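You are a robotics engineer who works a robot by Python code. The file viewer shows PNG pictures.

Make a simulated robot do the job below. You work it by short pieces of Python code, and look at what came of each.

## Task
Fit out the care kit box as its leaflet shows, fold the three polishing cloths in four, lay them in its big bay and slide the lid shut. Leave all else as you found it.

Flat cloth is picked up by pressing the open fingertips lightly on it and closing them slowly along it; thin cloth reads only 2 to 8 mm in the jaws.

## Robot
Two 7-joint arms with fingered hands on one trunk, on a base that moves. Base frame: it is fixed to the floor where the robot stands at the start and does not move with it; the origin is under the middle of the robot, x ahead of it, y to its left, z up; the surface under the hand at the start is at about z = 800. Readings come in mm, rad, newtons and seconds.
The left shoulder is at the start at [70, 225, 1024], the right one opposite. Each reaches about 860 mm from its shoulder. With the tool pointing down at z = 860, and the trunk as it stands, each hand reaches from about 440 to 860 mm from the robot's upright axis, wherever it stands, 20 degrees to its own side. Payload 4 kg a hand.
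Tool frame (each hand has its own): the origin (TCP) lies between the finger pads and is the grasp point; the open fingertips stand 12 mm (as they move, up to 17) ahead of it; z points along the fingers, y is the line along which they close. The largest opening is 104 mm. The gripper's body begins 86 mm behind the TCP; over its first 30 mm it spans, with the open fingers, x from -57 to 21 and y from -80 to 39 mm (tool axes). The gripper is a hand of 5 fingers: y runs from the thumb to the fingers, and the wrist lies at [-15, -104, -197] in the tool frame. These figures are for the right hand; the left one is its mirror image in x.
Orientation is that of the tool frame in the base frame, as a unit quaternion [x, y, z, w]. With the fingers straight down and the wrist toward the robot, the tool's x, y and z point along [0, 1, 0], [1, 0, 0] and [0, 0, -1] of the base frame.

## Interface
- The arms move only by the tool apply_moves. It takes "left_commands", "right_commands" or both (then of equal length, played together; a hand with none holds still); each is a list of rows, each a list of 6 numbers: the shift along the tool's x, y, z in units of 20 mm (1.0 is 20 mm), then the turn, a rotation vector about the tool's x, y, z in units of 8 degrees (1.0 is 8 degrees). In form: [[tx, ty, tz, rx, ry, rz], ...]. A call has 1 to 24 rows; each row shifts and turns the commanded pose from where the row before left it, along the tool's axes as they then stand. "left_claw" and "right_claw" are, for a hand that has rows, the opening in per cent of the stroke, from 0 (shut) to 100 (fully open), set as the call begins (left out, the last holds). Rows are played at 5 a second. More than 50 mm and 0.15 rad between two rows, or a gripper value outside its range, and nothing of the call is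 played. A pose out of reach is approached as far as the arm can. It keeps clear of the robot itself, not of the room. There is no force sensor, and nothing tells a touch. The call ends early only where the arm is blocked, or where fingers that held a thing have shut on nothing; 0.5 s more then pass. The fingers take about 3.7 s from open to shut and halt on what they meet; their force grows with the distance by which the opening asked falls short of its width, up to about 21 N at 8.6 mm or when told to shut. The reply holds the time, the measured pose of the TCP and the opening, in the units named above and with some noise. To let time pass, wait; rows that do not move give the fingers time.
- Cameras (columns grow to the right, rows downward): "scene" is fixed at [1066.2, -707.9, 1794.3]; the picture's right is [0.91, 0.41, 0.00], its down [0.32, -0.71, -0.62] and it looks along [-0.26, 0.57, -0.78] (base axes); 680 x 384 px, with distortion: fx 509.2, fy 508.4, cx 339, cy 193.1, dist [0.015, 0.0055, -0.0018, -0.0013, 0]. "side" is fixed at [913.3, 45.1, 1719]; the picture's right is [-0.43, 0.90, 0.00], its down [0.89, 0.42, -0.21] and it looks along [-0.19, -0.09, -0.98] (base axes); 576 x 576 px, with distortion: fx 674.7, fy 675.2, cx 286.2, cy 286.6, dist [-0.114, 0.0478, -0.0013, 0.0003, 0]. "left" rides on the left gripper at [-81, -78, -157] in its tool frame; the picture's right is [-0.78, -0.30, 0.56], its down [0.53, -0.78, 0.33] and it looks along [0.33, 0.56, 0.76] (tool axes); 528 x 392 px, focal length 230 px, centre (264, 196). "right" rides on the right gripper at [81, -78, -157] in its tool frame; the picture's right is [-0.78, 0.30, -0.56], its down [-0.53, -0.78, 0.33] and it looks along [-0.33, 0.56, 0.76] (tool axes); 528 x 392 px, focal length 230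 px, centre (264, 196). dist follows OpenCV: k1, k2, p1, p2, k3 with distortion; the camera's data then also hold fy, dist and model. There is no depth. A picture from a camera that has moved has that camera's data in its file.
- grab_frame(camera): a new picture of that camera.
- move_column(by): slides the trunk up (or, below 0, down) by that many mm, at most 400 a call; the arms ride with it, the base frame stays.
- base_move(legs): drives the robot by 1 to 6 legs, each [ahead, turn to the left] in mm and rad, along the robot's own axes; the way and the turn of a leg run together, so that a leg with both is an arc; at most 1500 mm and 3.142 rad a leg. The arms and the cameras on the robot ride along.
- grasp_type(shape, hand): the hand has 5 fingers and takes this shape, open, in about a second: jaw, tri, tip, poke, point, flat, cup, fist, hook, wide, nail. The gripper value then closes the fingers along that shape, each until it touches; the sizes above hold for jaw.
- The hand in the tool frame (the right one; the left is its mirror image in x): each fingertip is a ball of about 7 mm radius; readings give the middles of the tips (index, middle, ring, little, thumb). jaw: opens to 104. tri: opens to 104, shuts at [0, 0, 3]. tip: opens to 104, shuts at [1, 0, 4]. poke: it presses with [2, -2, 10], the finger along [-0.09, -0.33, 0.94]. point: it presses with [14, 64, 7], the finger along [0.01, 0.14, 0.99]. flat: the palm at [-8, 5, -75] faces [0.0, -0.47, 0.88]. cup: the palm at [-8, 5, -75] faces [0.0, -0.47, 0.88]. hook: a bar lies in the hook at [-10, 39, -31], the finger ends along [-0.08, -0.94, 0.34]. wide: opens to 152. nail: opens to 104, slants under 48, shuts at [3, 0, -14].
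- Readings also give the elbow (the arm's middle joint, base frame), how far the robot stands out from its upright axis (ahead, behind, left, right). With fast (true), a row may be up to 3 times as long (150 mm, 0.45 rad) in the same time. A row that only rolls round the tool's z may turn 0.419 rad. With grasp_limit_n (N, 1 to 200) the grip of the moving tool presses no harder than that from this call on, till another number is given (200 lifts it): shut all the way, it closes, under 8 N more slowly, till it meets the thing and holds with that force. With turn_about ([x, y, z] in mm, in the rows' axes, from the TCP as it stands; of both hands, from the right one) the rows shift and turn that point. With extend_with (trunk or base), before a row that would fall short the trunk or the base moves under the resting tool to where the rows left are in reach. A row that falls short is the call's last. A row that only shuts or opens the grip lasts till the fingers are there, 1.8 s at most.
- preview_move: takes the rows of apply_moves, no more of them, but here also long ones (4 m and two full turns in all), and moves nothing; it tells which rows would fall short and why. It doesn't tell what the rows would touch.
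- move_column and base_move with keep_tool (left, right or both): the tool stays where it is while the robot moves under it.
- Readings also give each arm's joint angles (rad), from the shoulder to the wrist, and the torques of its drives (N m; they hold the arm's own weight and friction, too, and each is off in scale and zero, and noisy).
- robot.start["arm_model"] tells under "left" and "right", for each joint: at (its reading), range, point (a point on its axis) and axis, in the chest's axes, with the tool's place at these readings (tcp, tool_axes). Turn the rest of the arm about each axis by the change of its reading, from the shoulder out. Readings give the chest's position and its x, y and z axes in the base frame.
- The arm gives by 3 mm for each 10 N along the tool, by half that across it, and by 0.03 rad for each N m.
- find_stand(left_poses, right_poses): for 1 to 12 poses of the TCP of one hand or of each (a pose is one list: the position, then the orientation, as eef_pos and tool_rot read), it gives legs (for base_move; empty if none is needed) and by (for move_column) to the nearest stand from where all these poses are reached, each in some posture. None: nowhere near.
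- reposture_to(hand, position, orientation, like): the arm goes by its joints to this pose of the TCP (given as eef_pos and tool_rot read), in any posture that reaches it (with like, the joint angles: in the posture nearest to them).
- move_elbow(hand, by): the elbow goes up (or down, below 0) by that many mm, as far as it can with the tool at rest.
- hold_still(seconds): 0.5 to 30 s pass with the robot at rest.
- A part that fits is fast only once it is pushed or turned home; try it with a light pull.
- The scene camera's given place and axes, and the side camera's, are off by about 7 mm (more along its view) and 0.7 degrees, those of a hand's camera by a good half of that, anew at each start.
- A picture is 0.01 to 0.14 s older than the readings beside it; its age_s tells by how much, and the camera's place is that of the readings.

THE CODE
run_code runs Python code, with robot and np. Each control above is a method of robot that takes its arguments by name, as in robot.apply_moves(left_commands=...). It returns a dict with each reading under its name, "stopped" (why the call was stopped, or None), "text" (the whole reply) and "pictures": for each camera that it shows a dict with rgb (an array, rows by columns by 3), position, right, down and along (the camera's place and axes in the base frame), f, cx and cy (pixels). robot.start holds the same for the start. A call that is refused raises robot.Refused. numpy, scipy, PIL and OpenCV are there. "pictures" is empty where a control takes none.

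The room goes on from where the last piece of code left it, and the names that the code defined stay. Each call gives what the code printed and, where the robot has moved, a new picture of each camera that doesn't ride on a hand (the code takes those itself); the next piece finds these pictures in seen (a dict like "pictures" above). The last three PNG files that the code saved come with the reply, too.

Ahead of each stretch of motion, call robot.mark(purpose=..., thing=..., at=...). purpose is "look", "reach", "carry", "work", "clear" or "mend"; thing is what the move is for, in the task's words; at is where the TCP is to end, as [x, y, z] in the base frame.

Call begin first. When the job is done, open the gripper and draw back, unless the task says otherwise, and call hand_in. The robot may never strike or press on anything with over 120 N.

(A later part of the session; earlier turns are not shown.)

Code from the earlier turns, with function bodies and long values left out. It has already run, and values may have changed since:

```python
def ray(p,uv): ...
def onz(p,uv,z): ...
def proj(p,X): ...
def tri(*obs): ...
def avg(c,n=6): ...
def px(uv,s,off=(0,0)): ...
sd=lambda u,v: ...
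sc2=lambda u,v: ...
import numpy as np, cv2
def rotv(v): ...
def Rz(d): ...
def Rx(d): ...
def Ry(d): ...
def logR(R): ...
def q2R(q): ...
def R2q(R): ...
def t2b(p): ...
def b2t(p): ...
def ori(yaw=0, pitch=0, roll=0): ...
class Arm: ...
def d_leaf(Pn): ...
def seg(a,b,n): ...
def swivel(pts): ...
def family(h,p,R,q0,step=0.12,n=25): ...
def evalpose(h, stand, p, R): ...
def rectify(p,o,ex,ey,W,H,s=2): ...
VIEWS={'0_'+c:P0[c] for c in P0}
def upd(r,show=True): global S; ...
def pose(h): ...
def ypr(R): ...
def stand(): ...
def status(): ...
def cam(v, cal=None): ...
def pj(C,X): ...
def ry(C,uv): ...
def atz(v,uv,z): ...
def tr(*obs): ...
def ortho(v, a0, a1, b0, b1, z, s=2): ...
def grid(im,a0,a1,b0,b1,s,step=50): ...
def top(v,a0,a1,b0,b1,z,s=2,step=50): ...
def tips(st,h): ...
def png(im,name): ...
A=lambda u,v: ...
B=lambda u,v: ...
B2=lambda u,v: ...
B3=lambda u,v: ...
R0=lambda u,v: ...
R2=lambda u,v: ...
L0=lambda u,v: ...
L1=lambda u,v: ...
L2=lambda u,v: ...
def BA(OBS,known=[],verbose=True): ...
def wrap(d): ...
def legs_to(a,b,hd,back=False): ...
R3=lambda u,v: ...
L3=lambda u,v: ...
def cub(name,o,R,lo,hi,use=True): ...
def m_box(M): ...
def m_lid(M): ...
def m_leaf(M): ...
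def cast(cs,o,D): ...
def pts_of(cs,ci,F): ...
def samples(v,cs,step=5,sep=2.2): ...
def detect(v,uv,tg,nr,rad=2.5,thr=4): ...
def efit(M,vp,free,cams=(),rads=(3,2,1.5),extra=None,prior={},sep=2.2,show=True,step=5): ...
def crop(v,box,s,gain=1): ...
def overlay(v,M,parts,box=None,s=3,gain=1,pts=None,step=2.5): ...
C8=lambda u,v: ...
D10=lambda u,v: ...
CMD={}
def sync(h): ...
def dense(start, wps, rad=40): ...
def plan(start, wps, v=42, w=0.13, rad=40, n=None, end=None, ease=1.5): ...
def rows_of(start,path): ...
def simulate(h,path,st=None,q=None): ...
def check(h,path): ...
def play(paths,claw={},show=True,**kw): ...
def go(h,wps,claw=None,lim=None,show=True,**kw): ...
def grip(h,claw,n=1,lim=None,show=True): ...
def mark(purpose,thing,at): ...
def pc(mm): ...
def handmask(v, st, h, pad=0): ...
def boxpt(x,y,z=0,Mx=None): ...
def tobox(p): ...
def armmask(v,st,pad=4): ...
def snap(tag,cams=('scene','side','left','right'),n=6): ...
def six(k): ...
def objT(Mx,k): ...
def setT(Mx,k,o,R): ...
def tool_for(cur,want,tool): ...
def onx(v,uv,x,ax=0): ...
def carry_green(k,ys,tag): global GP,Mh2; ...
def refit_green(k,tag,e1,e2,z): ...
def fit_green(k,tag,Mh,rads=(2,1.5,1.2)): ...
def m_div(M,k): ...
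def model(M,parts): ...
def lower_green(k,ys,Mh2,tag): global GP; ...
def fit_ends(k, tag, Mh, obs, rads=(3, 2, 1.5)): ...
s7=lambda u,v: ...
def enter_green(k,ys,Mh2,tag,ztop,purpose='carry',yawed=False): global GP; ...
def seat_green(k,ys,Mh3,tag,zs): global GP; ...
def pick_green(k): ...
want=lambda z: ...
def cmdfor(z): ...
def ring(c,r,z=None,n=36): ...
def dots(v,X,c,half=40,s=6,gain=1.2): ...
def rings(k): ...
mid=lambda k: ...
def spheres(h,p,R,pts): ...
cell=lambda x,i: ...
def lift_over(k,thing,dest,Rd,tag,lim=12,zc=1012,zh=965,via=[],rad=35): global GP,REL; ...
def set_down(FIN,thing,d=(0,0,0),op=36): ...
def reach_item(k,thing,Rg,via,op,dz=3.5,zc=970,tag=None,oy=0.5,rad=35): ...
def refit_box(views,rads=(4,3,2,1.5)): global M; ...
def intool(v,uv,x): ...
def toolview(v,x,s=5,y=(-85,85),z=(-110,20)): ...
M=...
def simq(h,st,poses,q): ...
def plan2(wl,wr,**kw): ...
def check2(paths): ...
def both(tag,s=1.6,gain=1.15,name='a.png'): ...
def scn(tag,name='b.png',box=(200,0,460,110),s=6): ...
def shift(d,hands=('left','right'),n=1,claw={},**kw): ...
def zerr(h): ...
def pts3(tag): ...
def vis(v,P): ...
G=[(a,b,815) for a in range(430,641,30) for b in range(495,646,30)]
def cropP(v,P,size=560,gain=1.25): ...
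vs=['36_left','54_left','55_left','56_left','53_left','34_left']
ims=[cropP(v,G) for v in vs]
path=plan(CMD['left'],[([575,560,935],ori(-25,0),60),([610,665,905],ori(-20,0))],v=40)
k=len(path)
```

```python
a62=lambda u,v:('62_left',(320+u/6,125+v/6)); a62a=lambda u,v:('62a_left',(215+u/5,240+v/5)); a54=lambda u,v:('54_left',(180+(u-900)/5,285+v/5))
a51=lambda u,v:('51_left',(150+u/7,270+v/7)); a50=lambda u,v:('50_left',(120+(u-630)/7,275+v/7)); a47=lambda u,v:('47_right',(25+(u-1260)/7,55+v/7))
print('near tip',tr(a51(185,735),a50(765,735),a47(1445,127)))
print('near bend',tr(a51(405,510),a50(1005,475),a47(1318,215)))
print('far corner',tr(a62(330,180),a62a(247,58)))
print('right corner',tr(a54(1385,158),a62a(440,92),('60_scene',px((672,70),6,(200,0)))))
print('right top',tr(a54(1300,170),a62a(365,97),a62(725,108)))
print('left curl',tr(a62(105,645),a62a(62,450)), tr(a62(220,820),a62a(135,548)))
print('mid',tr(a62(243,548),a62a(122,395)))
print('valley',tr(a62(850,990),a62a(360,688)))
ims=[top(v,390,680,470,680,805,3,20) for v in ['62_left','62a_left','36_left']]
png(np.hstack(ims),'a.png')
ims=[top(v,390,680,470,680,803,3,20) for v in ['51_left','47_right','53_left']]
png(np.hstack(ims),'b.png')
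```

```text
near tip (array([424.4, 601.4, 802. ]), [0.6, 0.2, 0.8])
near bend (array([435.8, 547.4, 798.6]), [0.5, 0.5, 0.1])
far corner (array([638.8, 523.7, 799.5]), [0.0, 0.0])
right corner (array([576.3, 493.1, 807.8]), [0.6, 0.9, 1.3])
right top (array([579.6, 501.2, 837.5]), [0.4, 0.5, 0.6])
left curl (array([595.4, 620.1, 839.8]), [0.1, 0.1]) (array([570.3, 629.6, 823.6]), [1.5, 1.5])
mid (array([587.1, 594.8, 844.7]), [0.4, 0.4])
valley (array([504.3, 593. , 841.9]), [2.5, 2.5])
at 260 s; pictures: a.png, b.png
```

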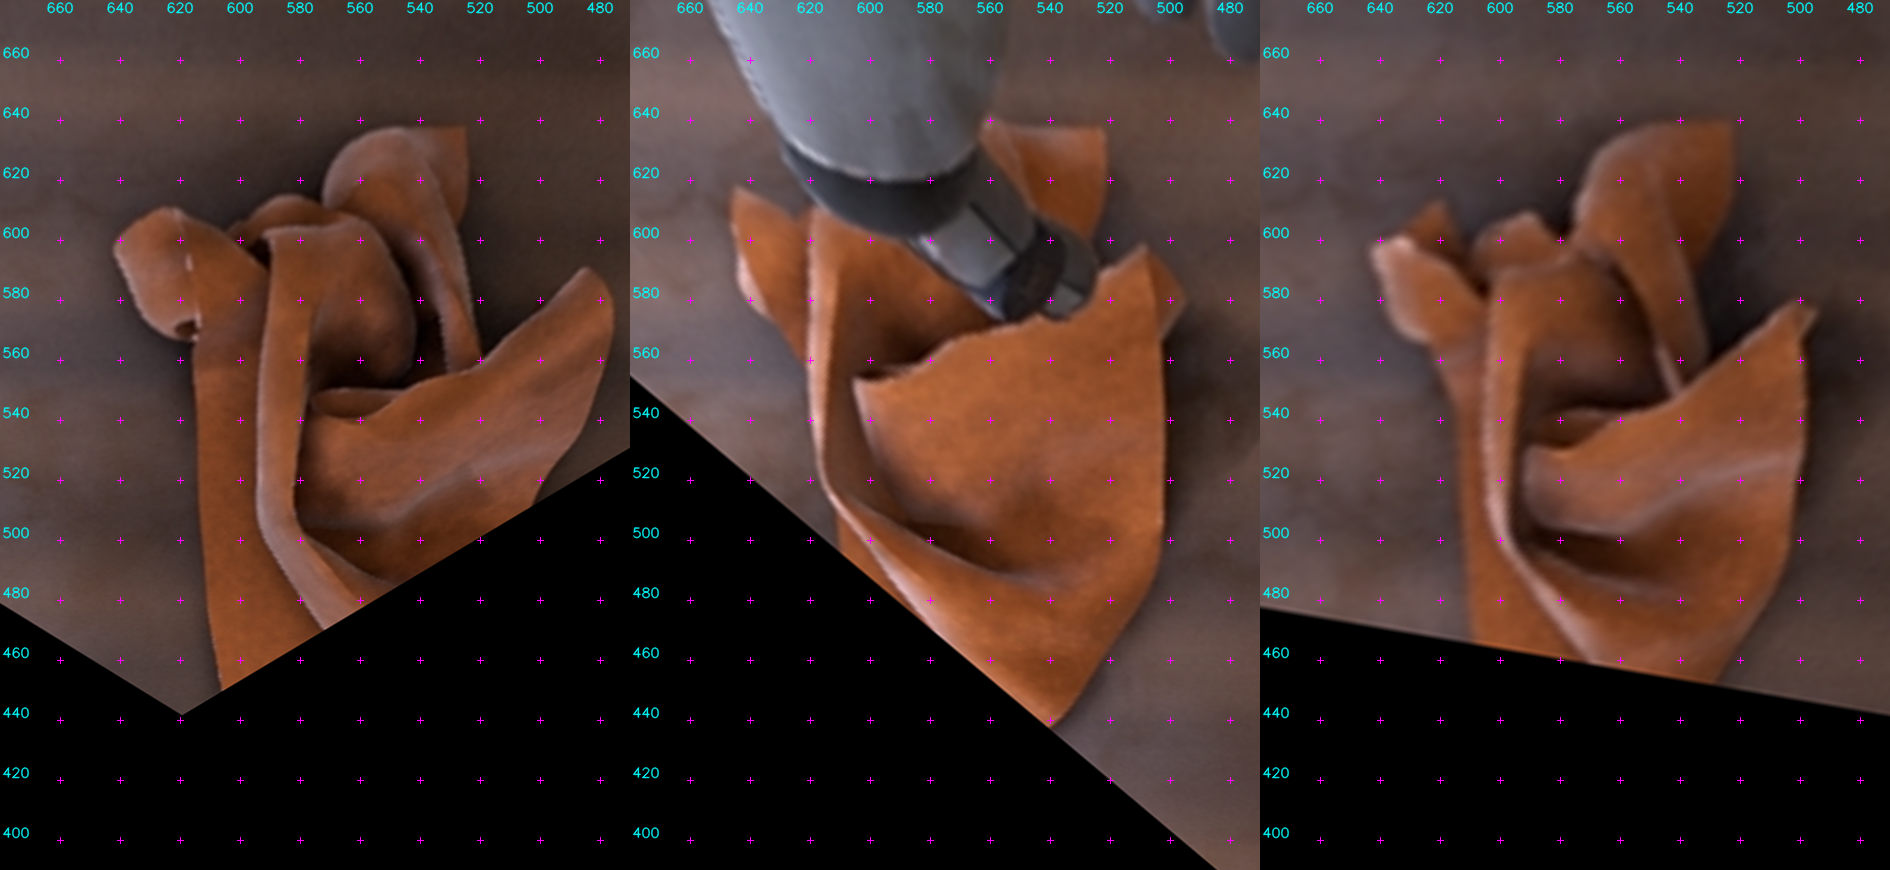

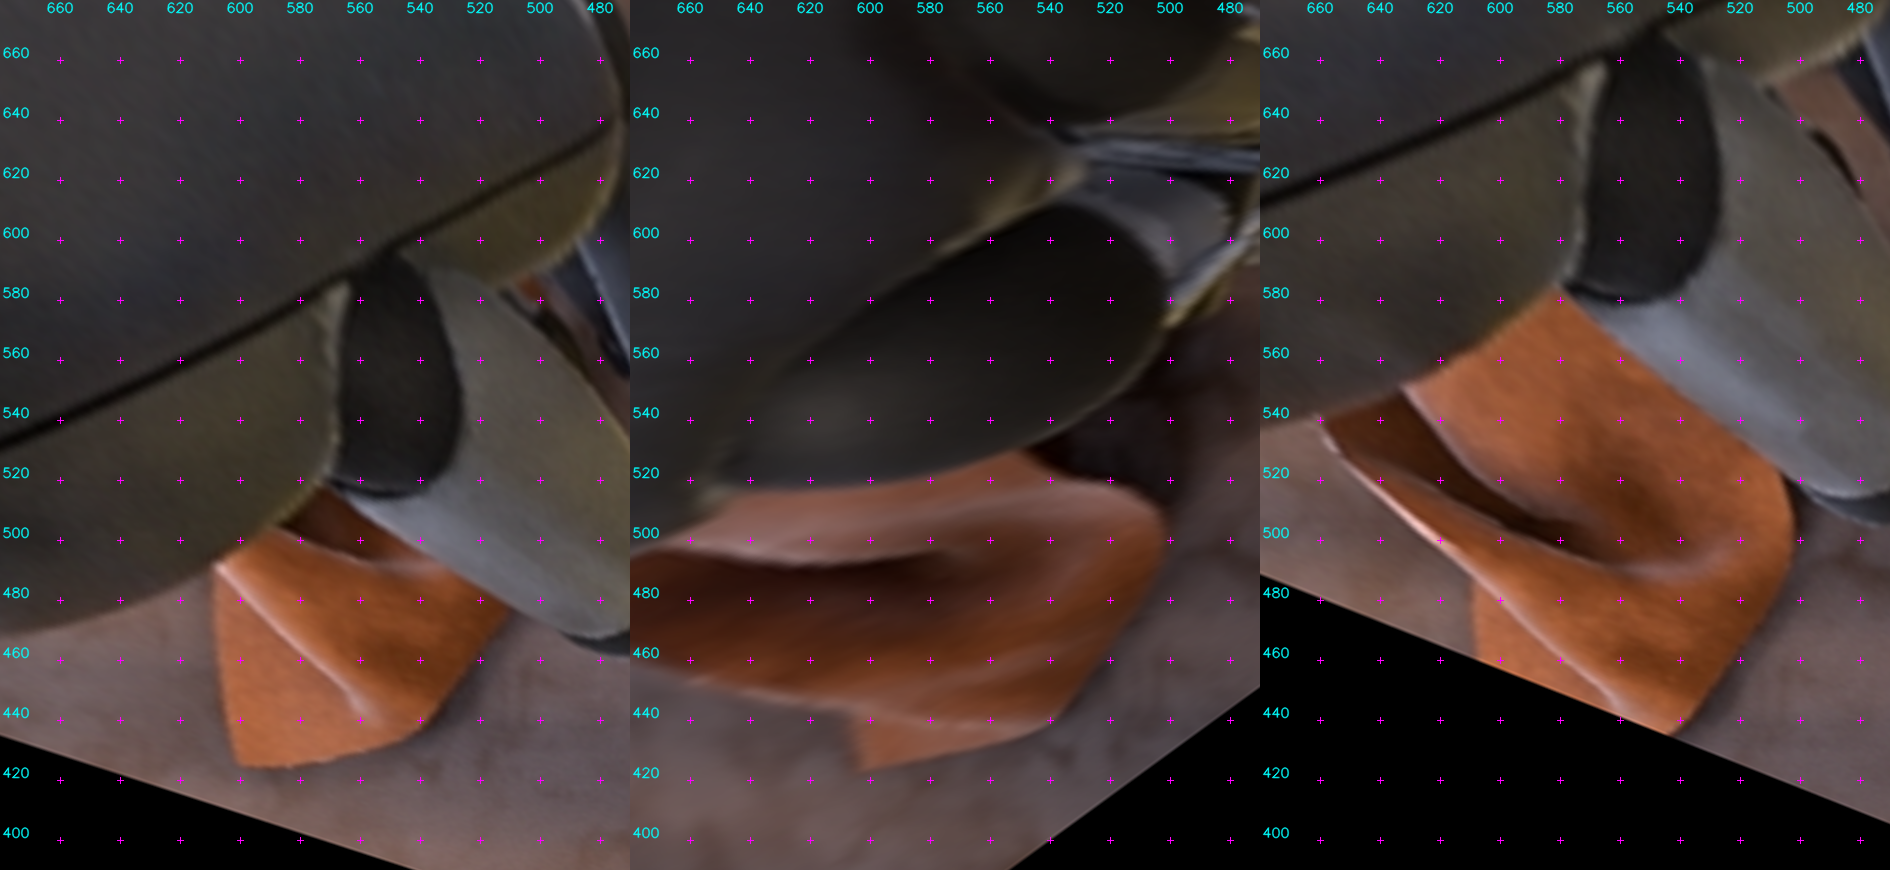

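```python
wl=[([500,615,895],ori(0,0),40),([457,594,862],ori(12))]
wr=[([610,330,935],ori(60,0),60),([580,485,885],ori(76))]
paths=plan2(wl,wr,v=36)
ok=check2(paths)
ql=simulate('left',paths['left']);qr=simulate('right',paths['right'])
simulate('left',plan(paths['left'][-1],[([457,592,811],ori(12))]),q=ql)
simulate('right',plan(paths['right'][-1],[([578,497,820],ori(76))]),q=qr)
```

```text
sim left rows 12 ikerr 0.000 leaflet 659 swivel 104..110 (end 109) reach 418 limit 0.17 q [0.59, 1.35, -1.57, 2.34, -0.05, -1.1, 1.74]
sim right rows 12 ikerr 0.000 leaflet 118 swivel 101..105 (end 105) reach 519 limit 0.36 q [1.4, -0.04, -2.04, 1.38, 1.22, -0.47, 0.39]
preview: ['every row is in reach']
sim left rows 12 ikerr 0.000 leaflet 659 swivel 104..110 (end 109) reach 418 limit 0.17 q [0.59, 1.35, -1.57, 2.34, -0.05, -1.1, 1.74]
sim right rows 12 ikerr 0.000 leaflet 118 swivel 101..105 (end 105) reach 519 limit 0.36 q [1.4, -0.04, -2.04, 1.38, 1.22, -0.47, 0.39]
sim left rows 3 ikerr 0.000 leaflet 655 swivel 110..111 (end 111) reach 329 limit 0.20 q [0.53, 1.24, -1.6, 2.19, -0.16, -1.06, 1.81]
sim right rows 4 ikerr 0.000 leaflet 283 swivel 104..105 (end 104) reach 554 limit 0.28 q [1.26, -0.13, -2.09, 1.18, 1.22, -0.39, 0.31]
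at 260 s; pictures: scene, side
```

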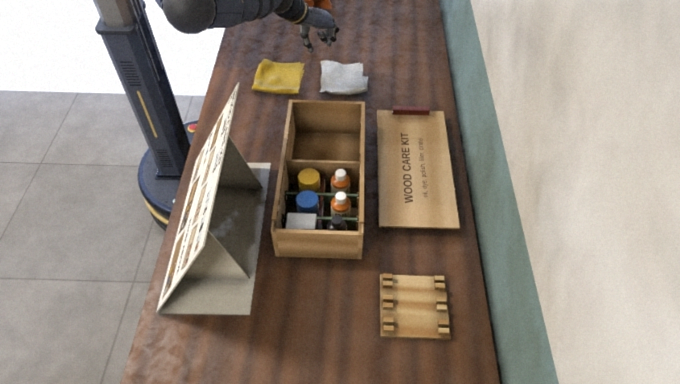

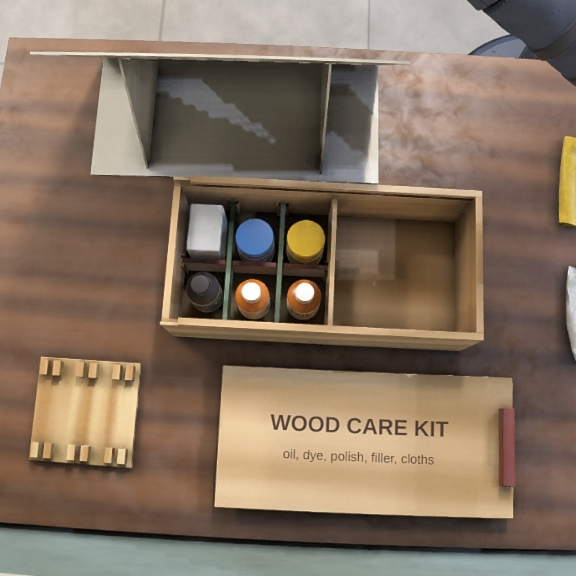

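```python
mark('reach','orange cloth',[457,592,811])
play(paths,{'left':pc(40),'right':pc(28)})
both('63')
png(crop('63_left',(200,100,460,330),5,1.2),'b.png'); png(crop('63_right',(60,130,320,360),5,1.35),'c.png')
```

```text
t 263.0 stand [ 137.   286.     2.1 1291.1]
  left [457.3 593.7 861.8] [12.2  0.5  0.1] err [ 0.3 -0.3 -0.2] [ 0.2 -0.4  0.2] w 39.4 elb [ 237.8  831.5 1211. ] q [0.56, 1.34, -1.54, 2.34, -0.06, -1.11, 1.74]
  right [580.7 486.4 886.7] [75.9  0.3  0.3] err [0.7 1.4 1.7] [ 0.3  0.3 -0.1] w 28.7 elb [ 535.2  104.3 1220. ] q [1.38, -0.03, -2.0, 1.38, 1.21, -0.49, 0.36]
at 263 s; pictures: scene, side, a.png, b.png, c.png
```

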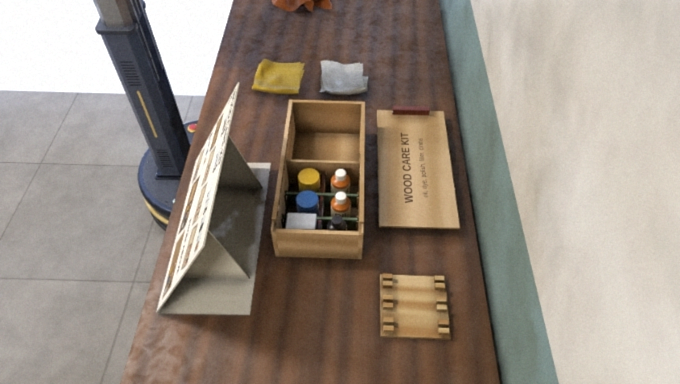

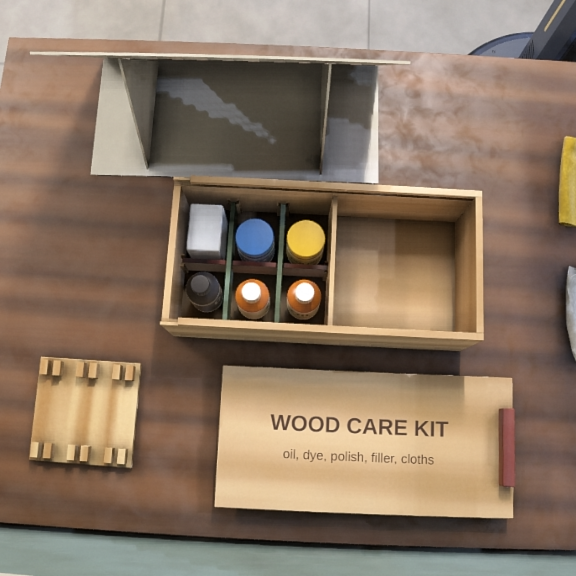

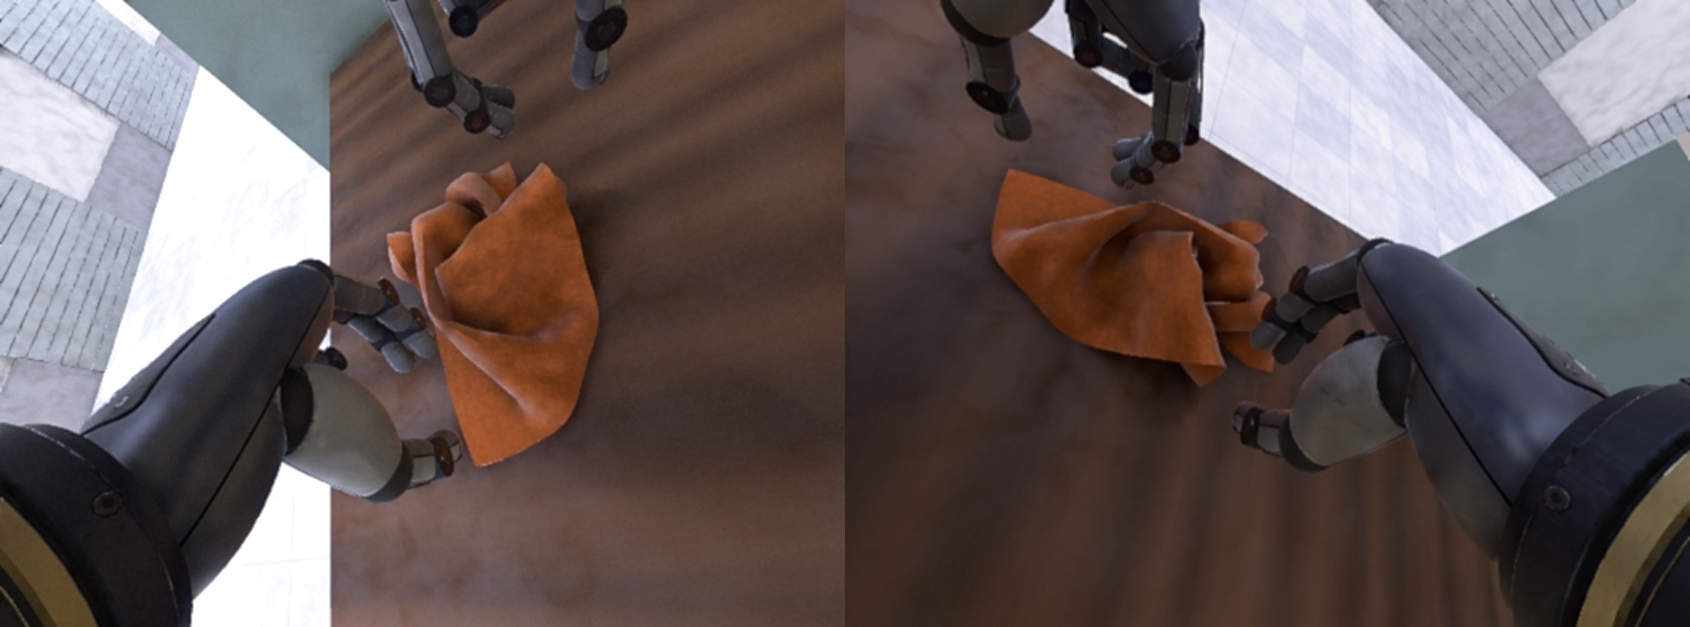

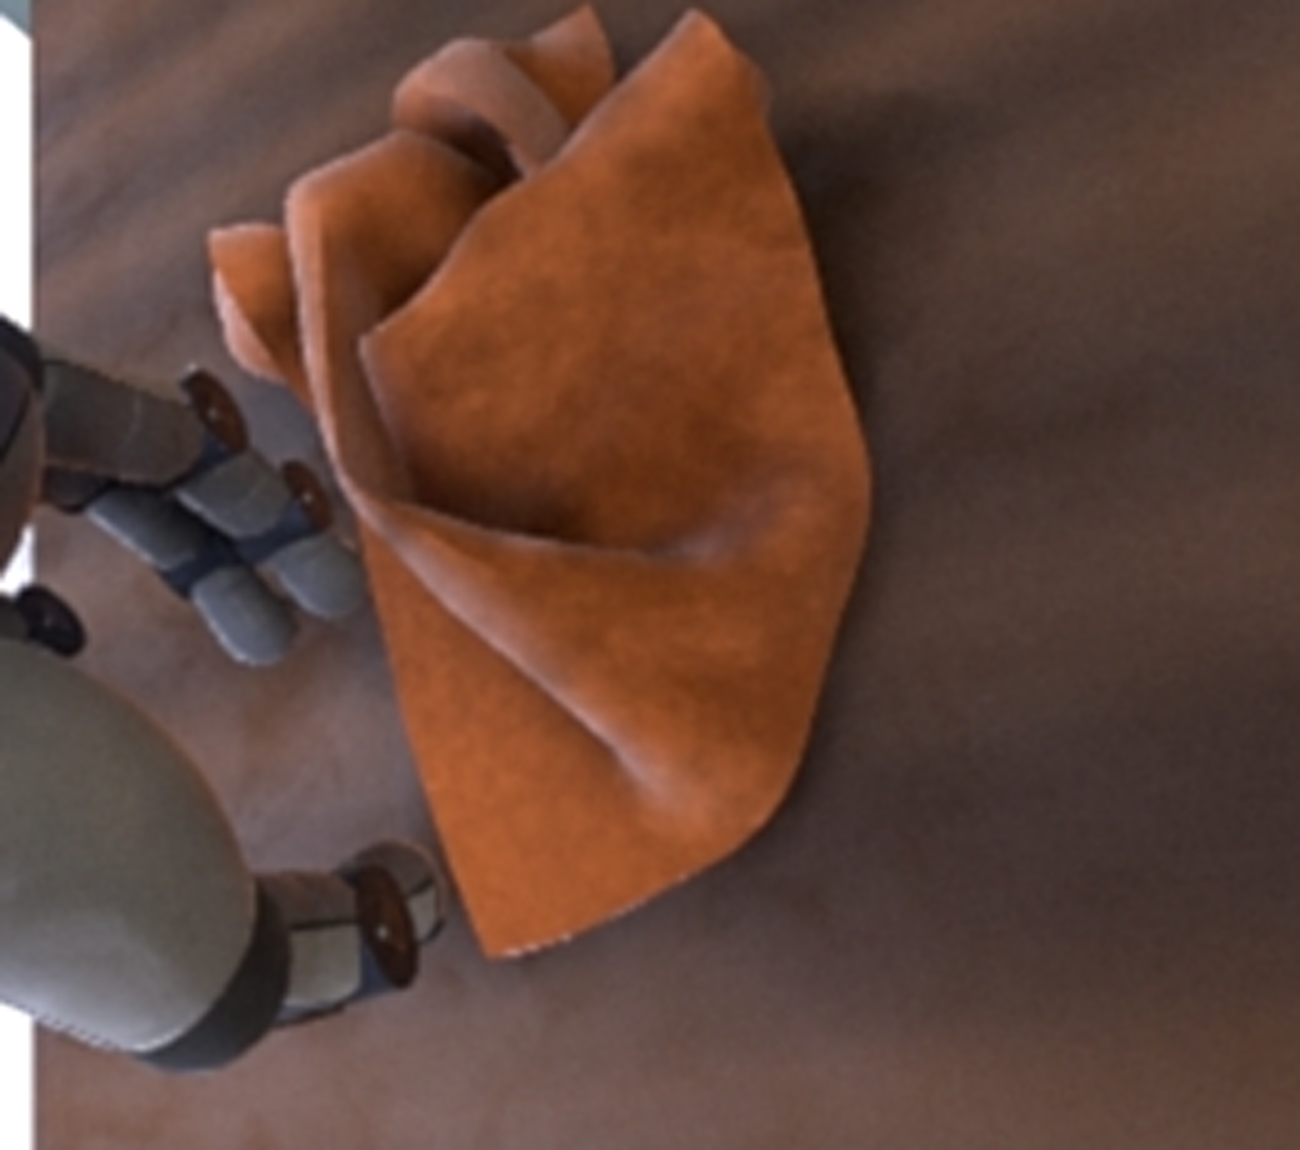

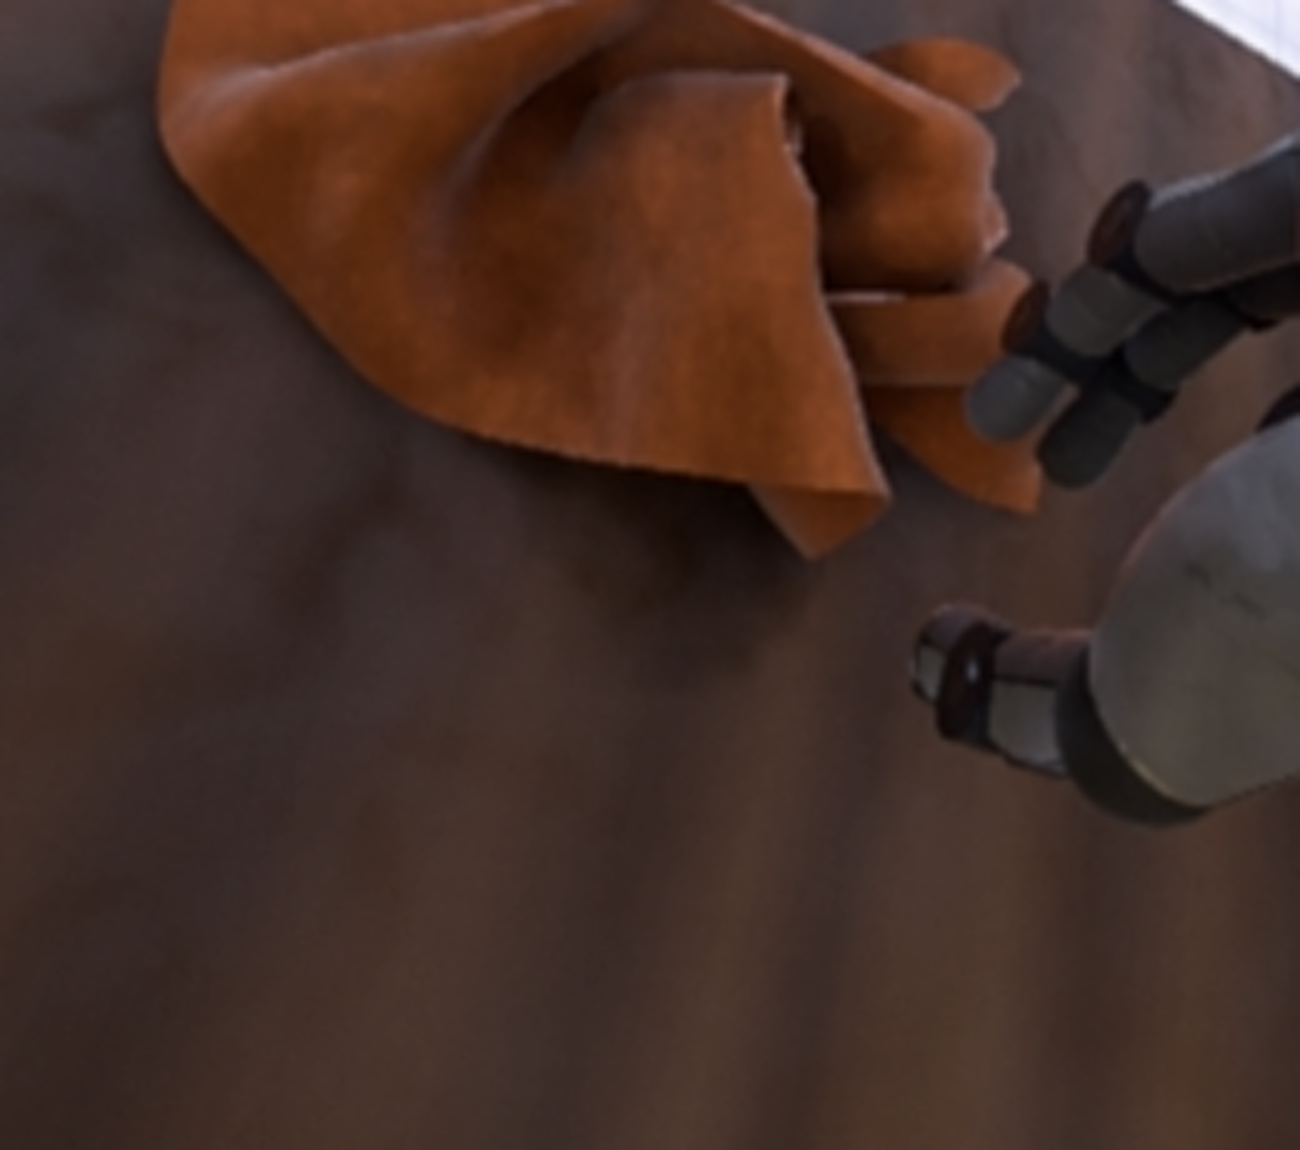

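```python
wl=[([457.5,593,810.3],ori(12))]
wr=[([570,495,850],ori(76),15),([567.5,495.5,817],ori(76))]
paths=plan2(wl,wr,v=20,end=(10,6))
if check2(paths): play(paths)
both('64a')
mark('work','orange cloth',[457,593,811])
shift([0,0,0],n=8,claw={'left':0,'right':0})
both('64',name='b.png')
```

```text
sim left rows 8 ikerr 0.000 leaflet 656 swivel 109..110 (end 110) reach 331 limit 0.19 q [0.5, 1.24, -1.57, 2.19, -0.16, -1.05, 1.8]
sim right rows 8 ikerr 0.000 leaflet 278 swivel 101..103 (end 101) reach 548 limit 0.30 q [1.23, -0.1, -2.06, 1.22, 1.12, -0.42, 0.37]
preview: ['every row is in reach']
t 265.1 stand [ 136.6  285.7    2.1 1289.6]
  left [457.5 591.9 812.6] [12.1  0.5  0.1] err [ 0.  -1.1  2.3] [ 0.2 -0.4  0.1] w 40.3 elb [ 247.9  821.9 1181. ] q [0.5, 1.25, -1.57, 2.2, -0.16, -1.07, 1.8]
  right [567.9 497.5 818.7] [75.9  0.2  0.2] err [0.4 2.  1.7] [ 0.3  0.1 -0.1] w 28.7 elb [ 491.7  104.  1114. ] q [1.02, -0.04, -1.72, 1.22, 1.0, -0.63, 0.13]
t 269.1 stand [ 136.5  285.5    2.1 1289.6]
  left [458.4 591.8 813.3] [12.   0.4 -0.2] err [ 0.9 -1.2  3. ] [-0.1 -0.4 -0. ] w 0.0 elb [ 247.9  821.9 1182. ] q [0.5, 1.25, -1.57, 2.2, -0.16, -1.06, 1.8]
  right [567.7 497.2 818.9] [75.9  0.2  0.2] err [0.2 1.7 1.9] [ 0.3  0.1 -0.1] w 0.0 elb [ 491.7  104.  1114. ] q [1.02, -0.03, -1.72, 1.22, 1.0, -0.63, 0.13]
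at 269 s; pictures: scene, side, a.png, b.png
```

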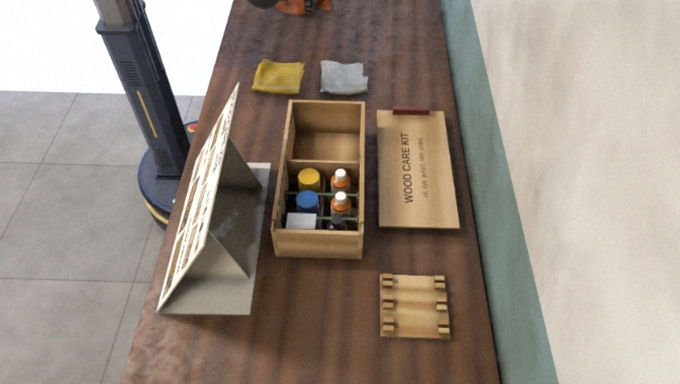

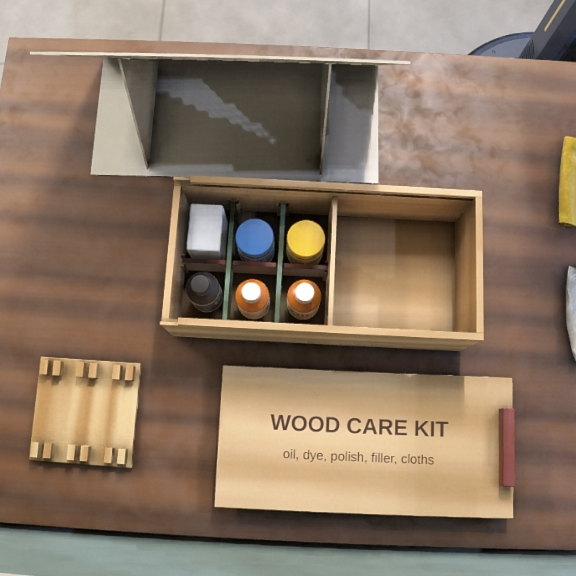

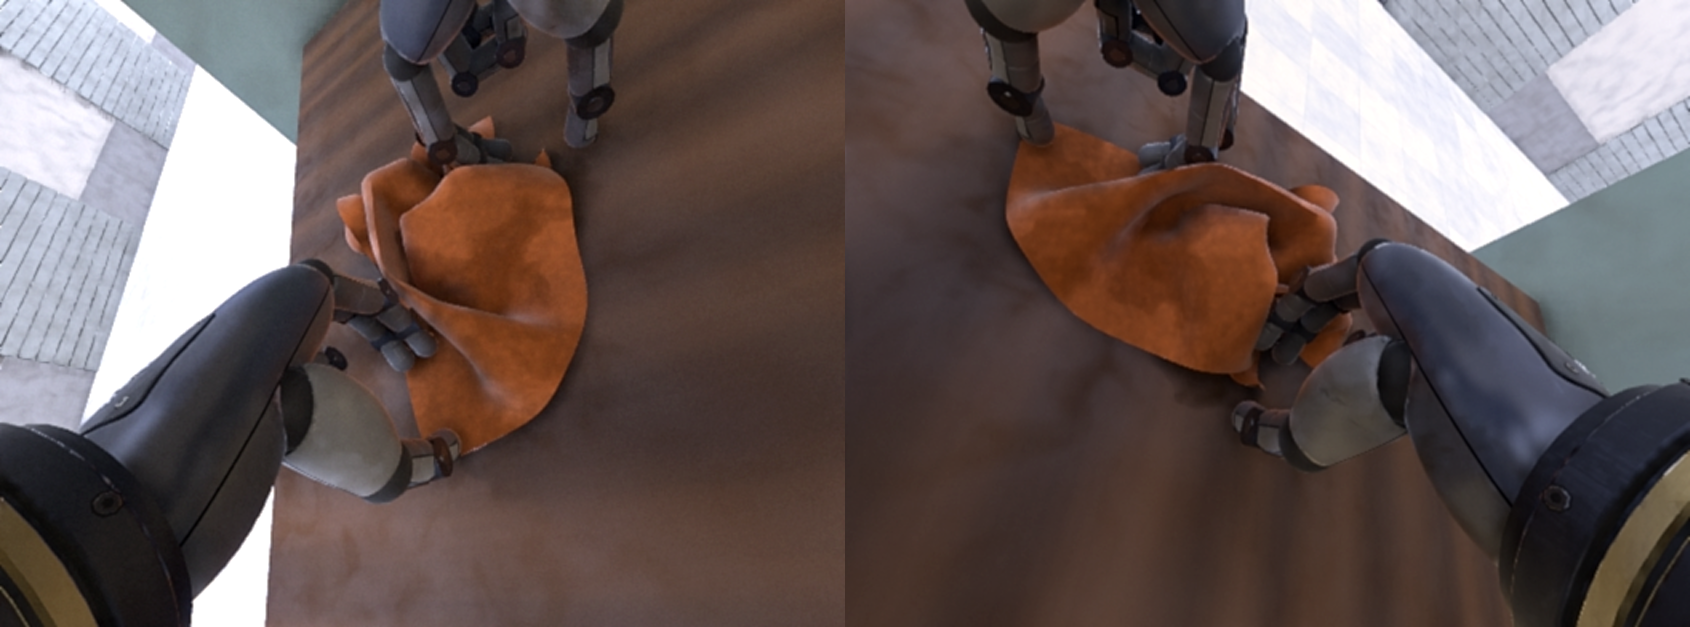

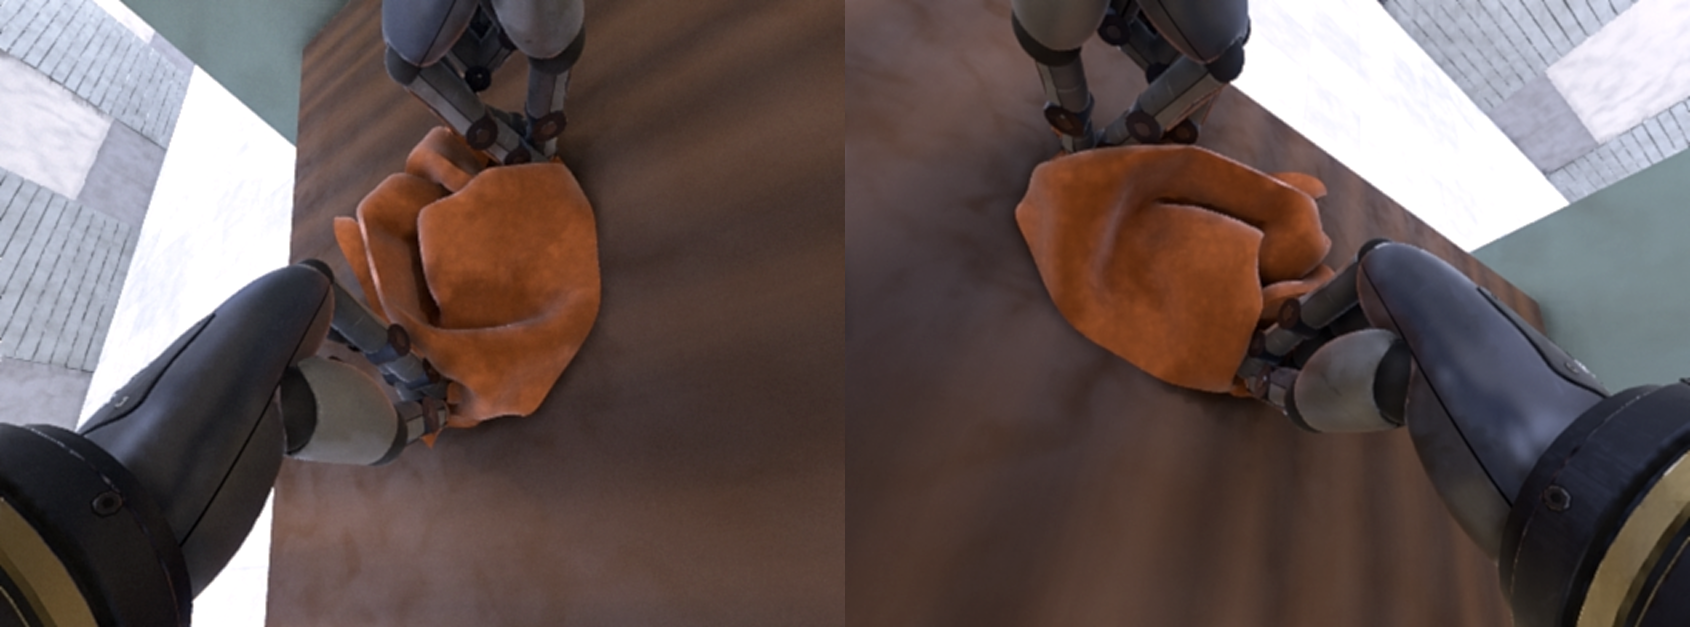

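```python
mark('work','orange cloth',[520,590,890])
wl=[([465,593,840],ori(12),15),([510,592,890],ori(5))]
wr=[([568,492,845],ori(76),15),([600,440,895],ori(58))]
paths=plan2(wl,wr,v=20)
if check2(paths): play(paths)
both('65'); png(crop('65_scene',(240,0,380,60),10),'b.png')
```

```text
sim left rows 7 ikerr 0.000 leaflet 656 swivel 103..110 (end 103) reach 326 limit 0.22 q [0.72, 1.34, -1.48, 2.29, 0.19, -0.99, 1.48]
sim right rows 7 ikerr 0.000 leaflet 190 swivel 75..77 (end 75) reach 545 limit 0.38 q [1.09, 0.16, -1.61, 1.55, 0.75, -0.89, 0.59]
preview: ['every row is in reach']
t 271.0 stand [ 137.   286.4    2.1 1290.5]
  left [509.2 591.8 889.6] [5.1 0.1 0.1] err [-0.8 -0.2 -0.4] [ 0.1 -0.1  0.1] w 0.0 elb [ 252.1  832.  1222. ] q [0.74, 1.34, -1.51, 2.29, 0.18, -0.99, 1.49]
  right [601.4 442.1 896.3] [58.   0.1  0. ] err [1.4 2.1 1.3] [ 0.1 -0.1 -0. ] w 0.0 elb [ 505.5   40.9 1134. ] q [1.08, 0.16, -1.59, 1.55, 0.74, -0.9, 0.58]
at 271 s; pictures: scene, side, a.png, b.png
```

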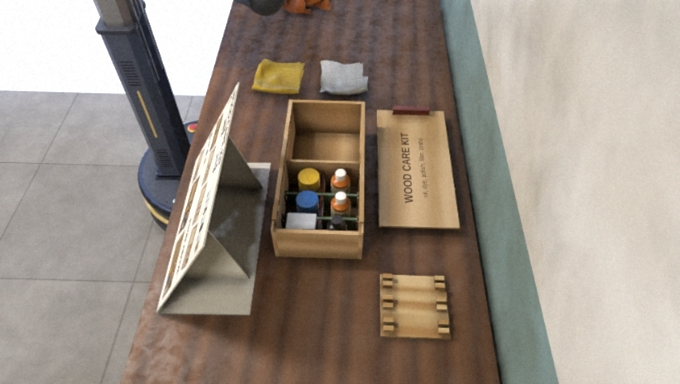

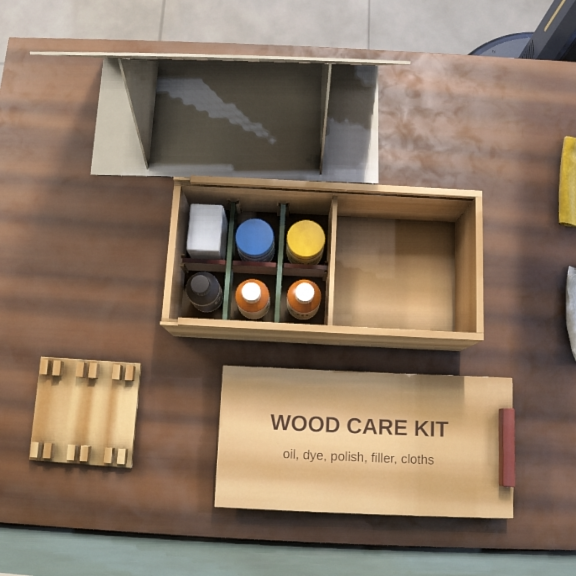

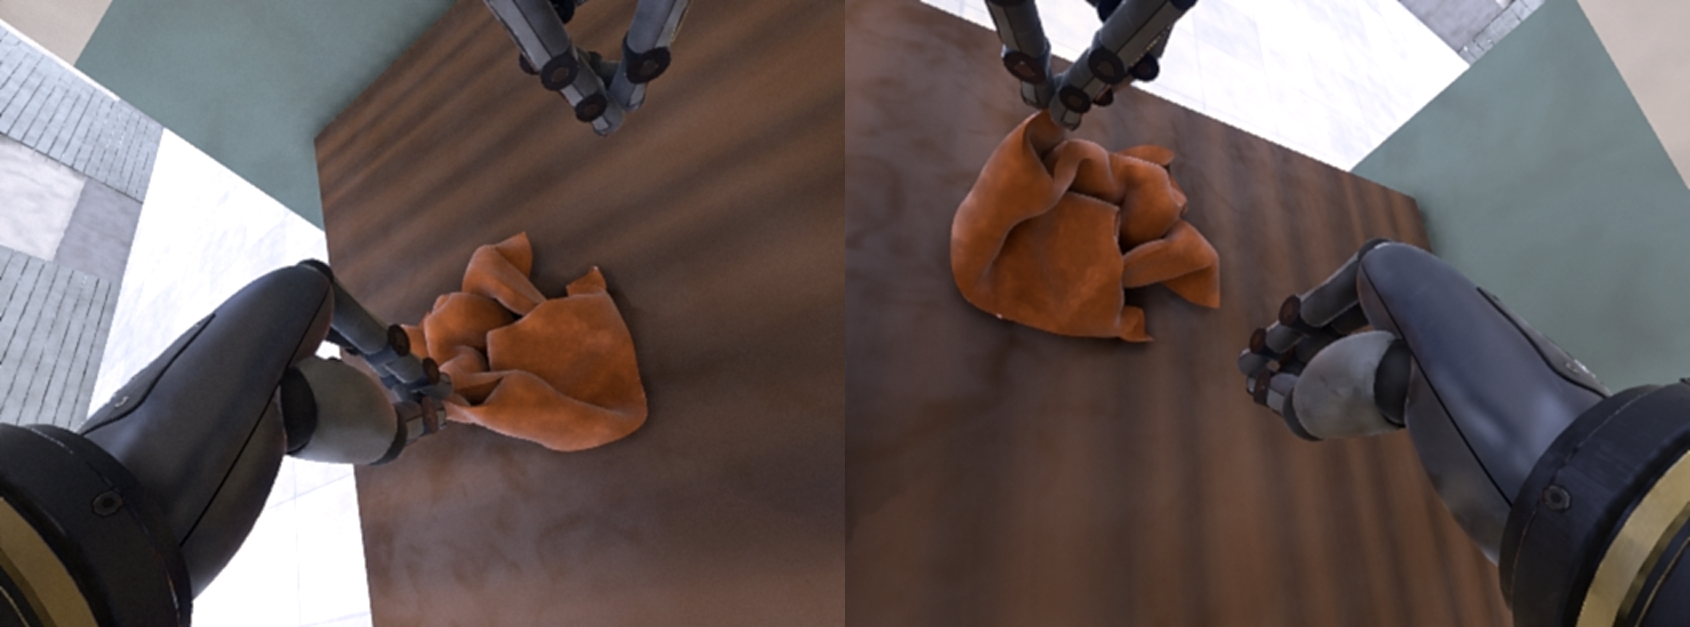

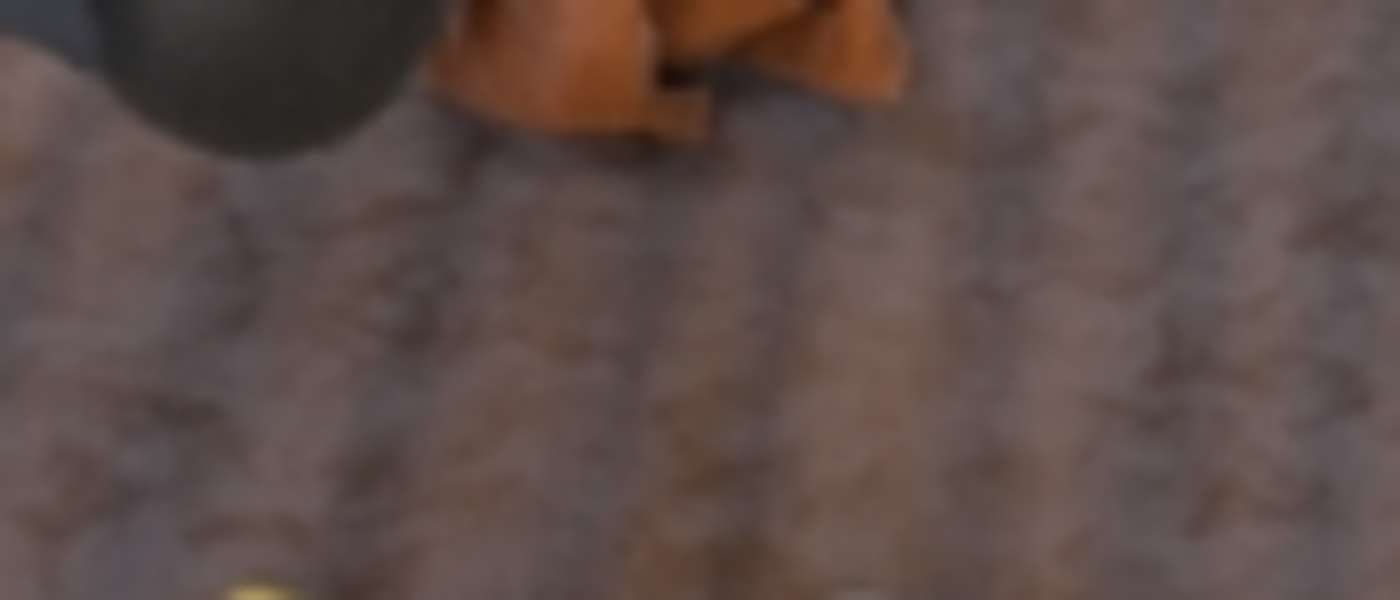

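```python
ims=[top(v,470,680,450,660,805,4,20) for v in ['65_left','65_right']]
png(np.hstack(ims),'a.png')
png(np.hstack([crop('65_left',(280,130,420,290),6,1.3),crop('65_right',(110,90,250,250),6,1.4)]),'b.png')
```

```text
at 271 s; pictures: a.png, b.png
```

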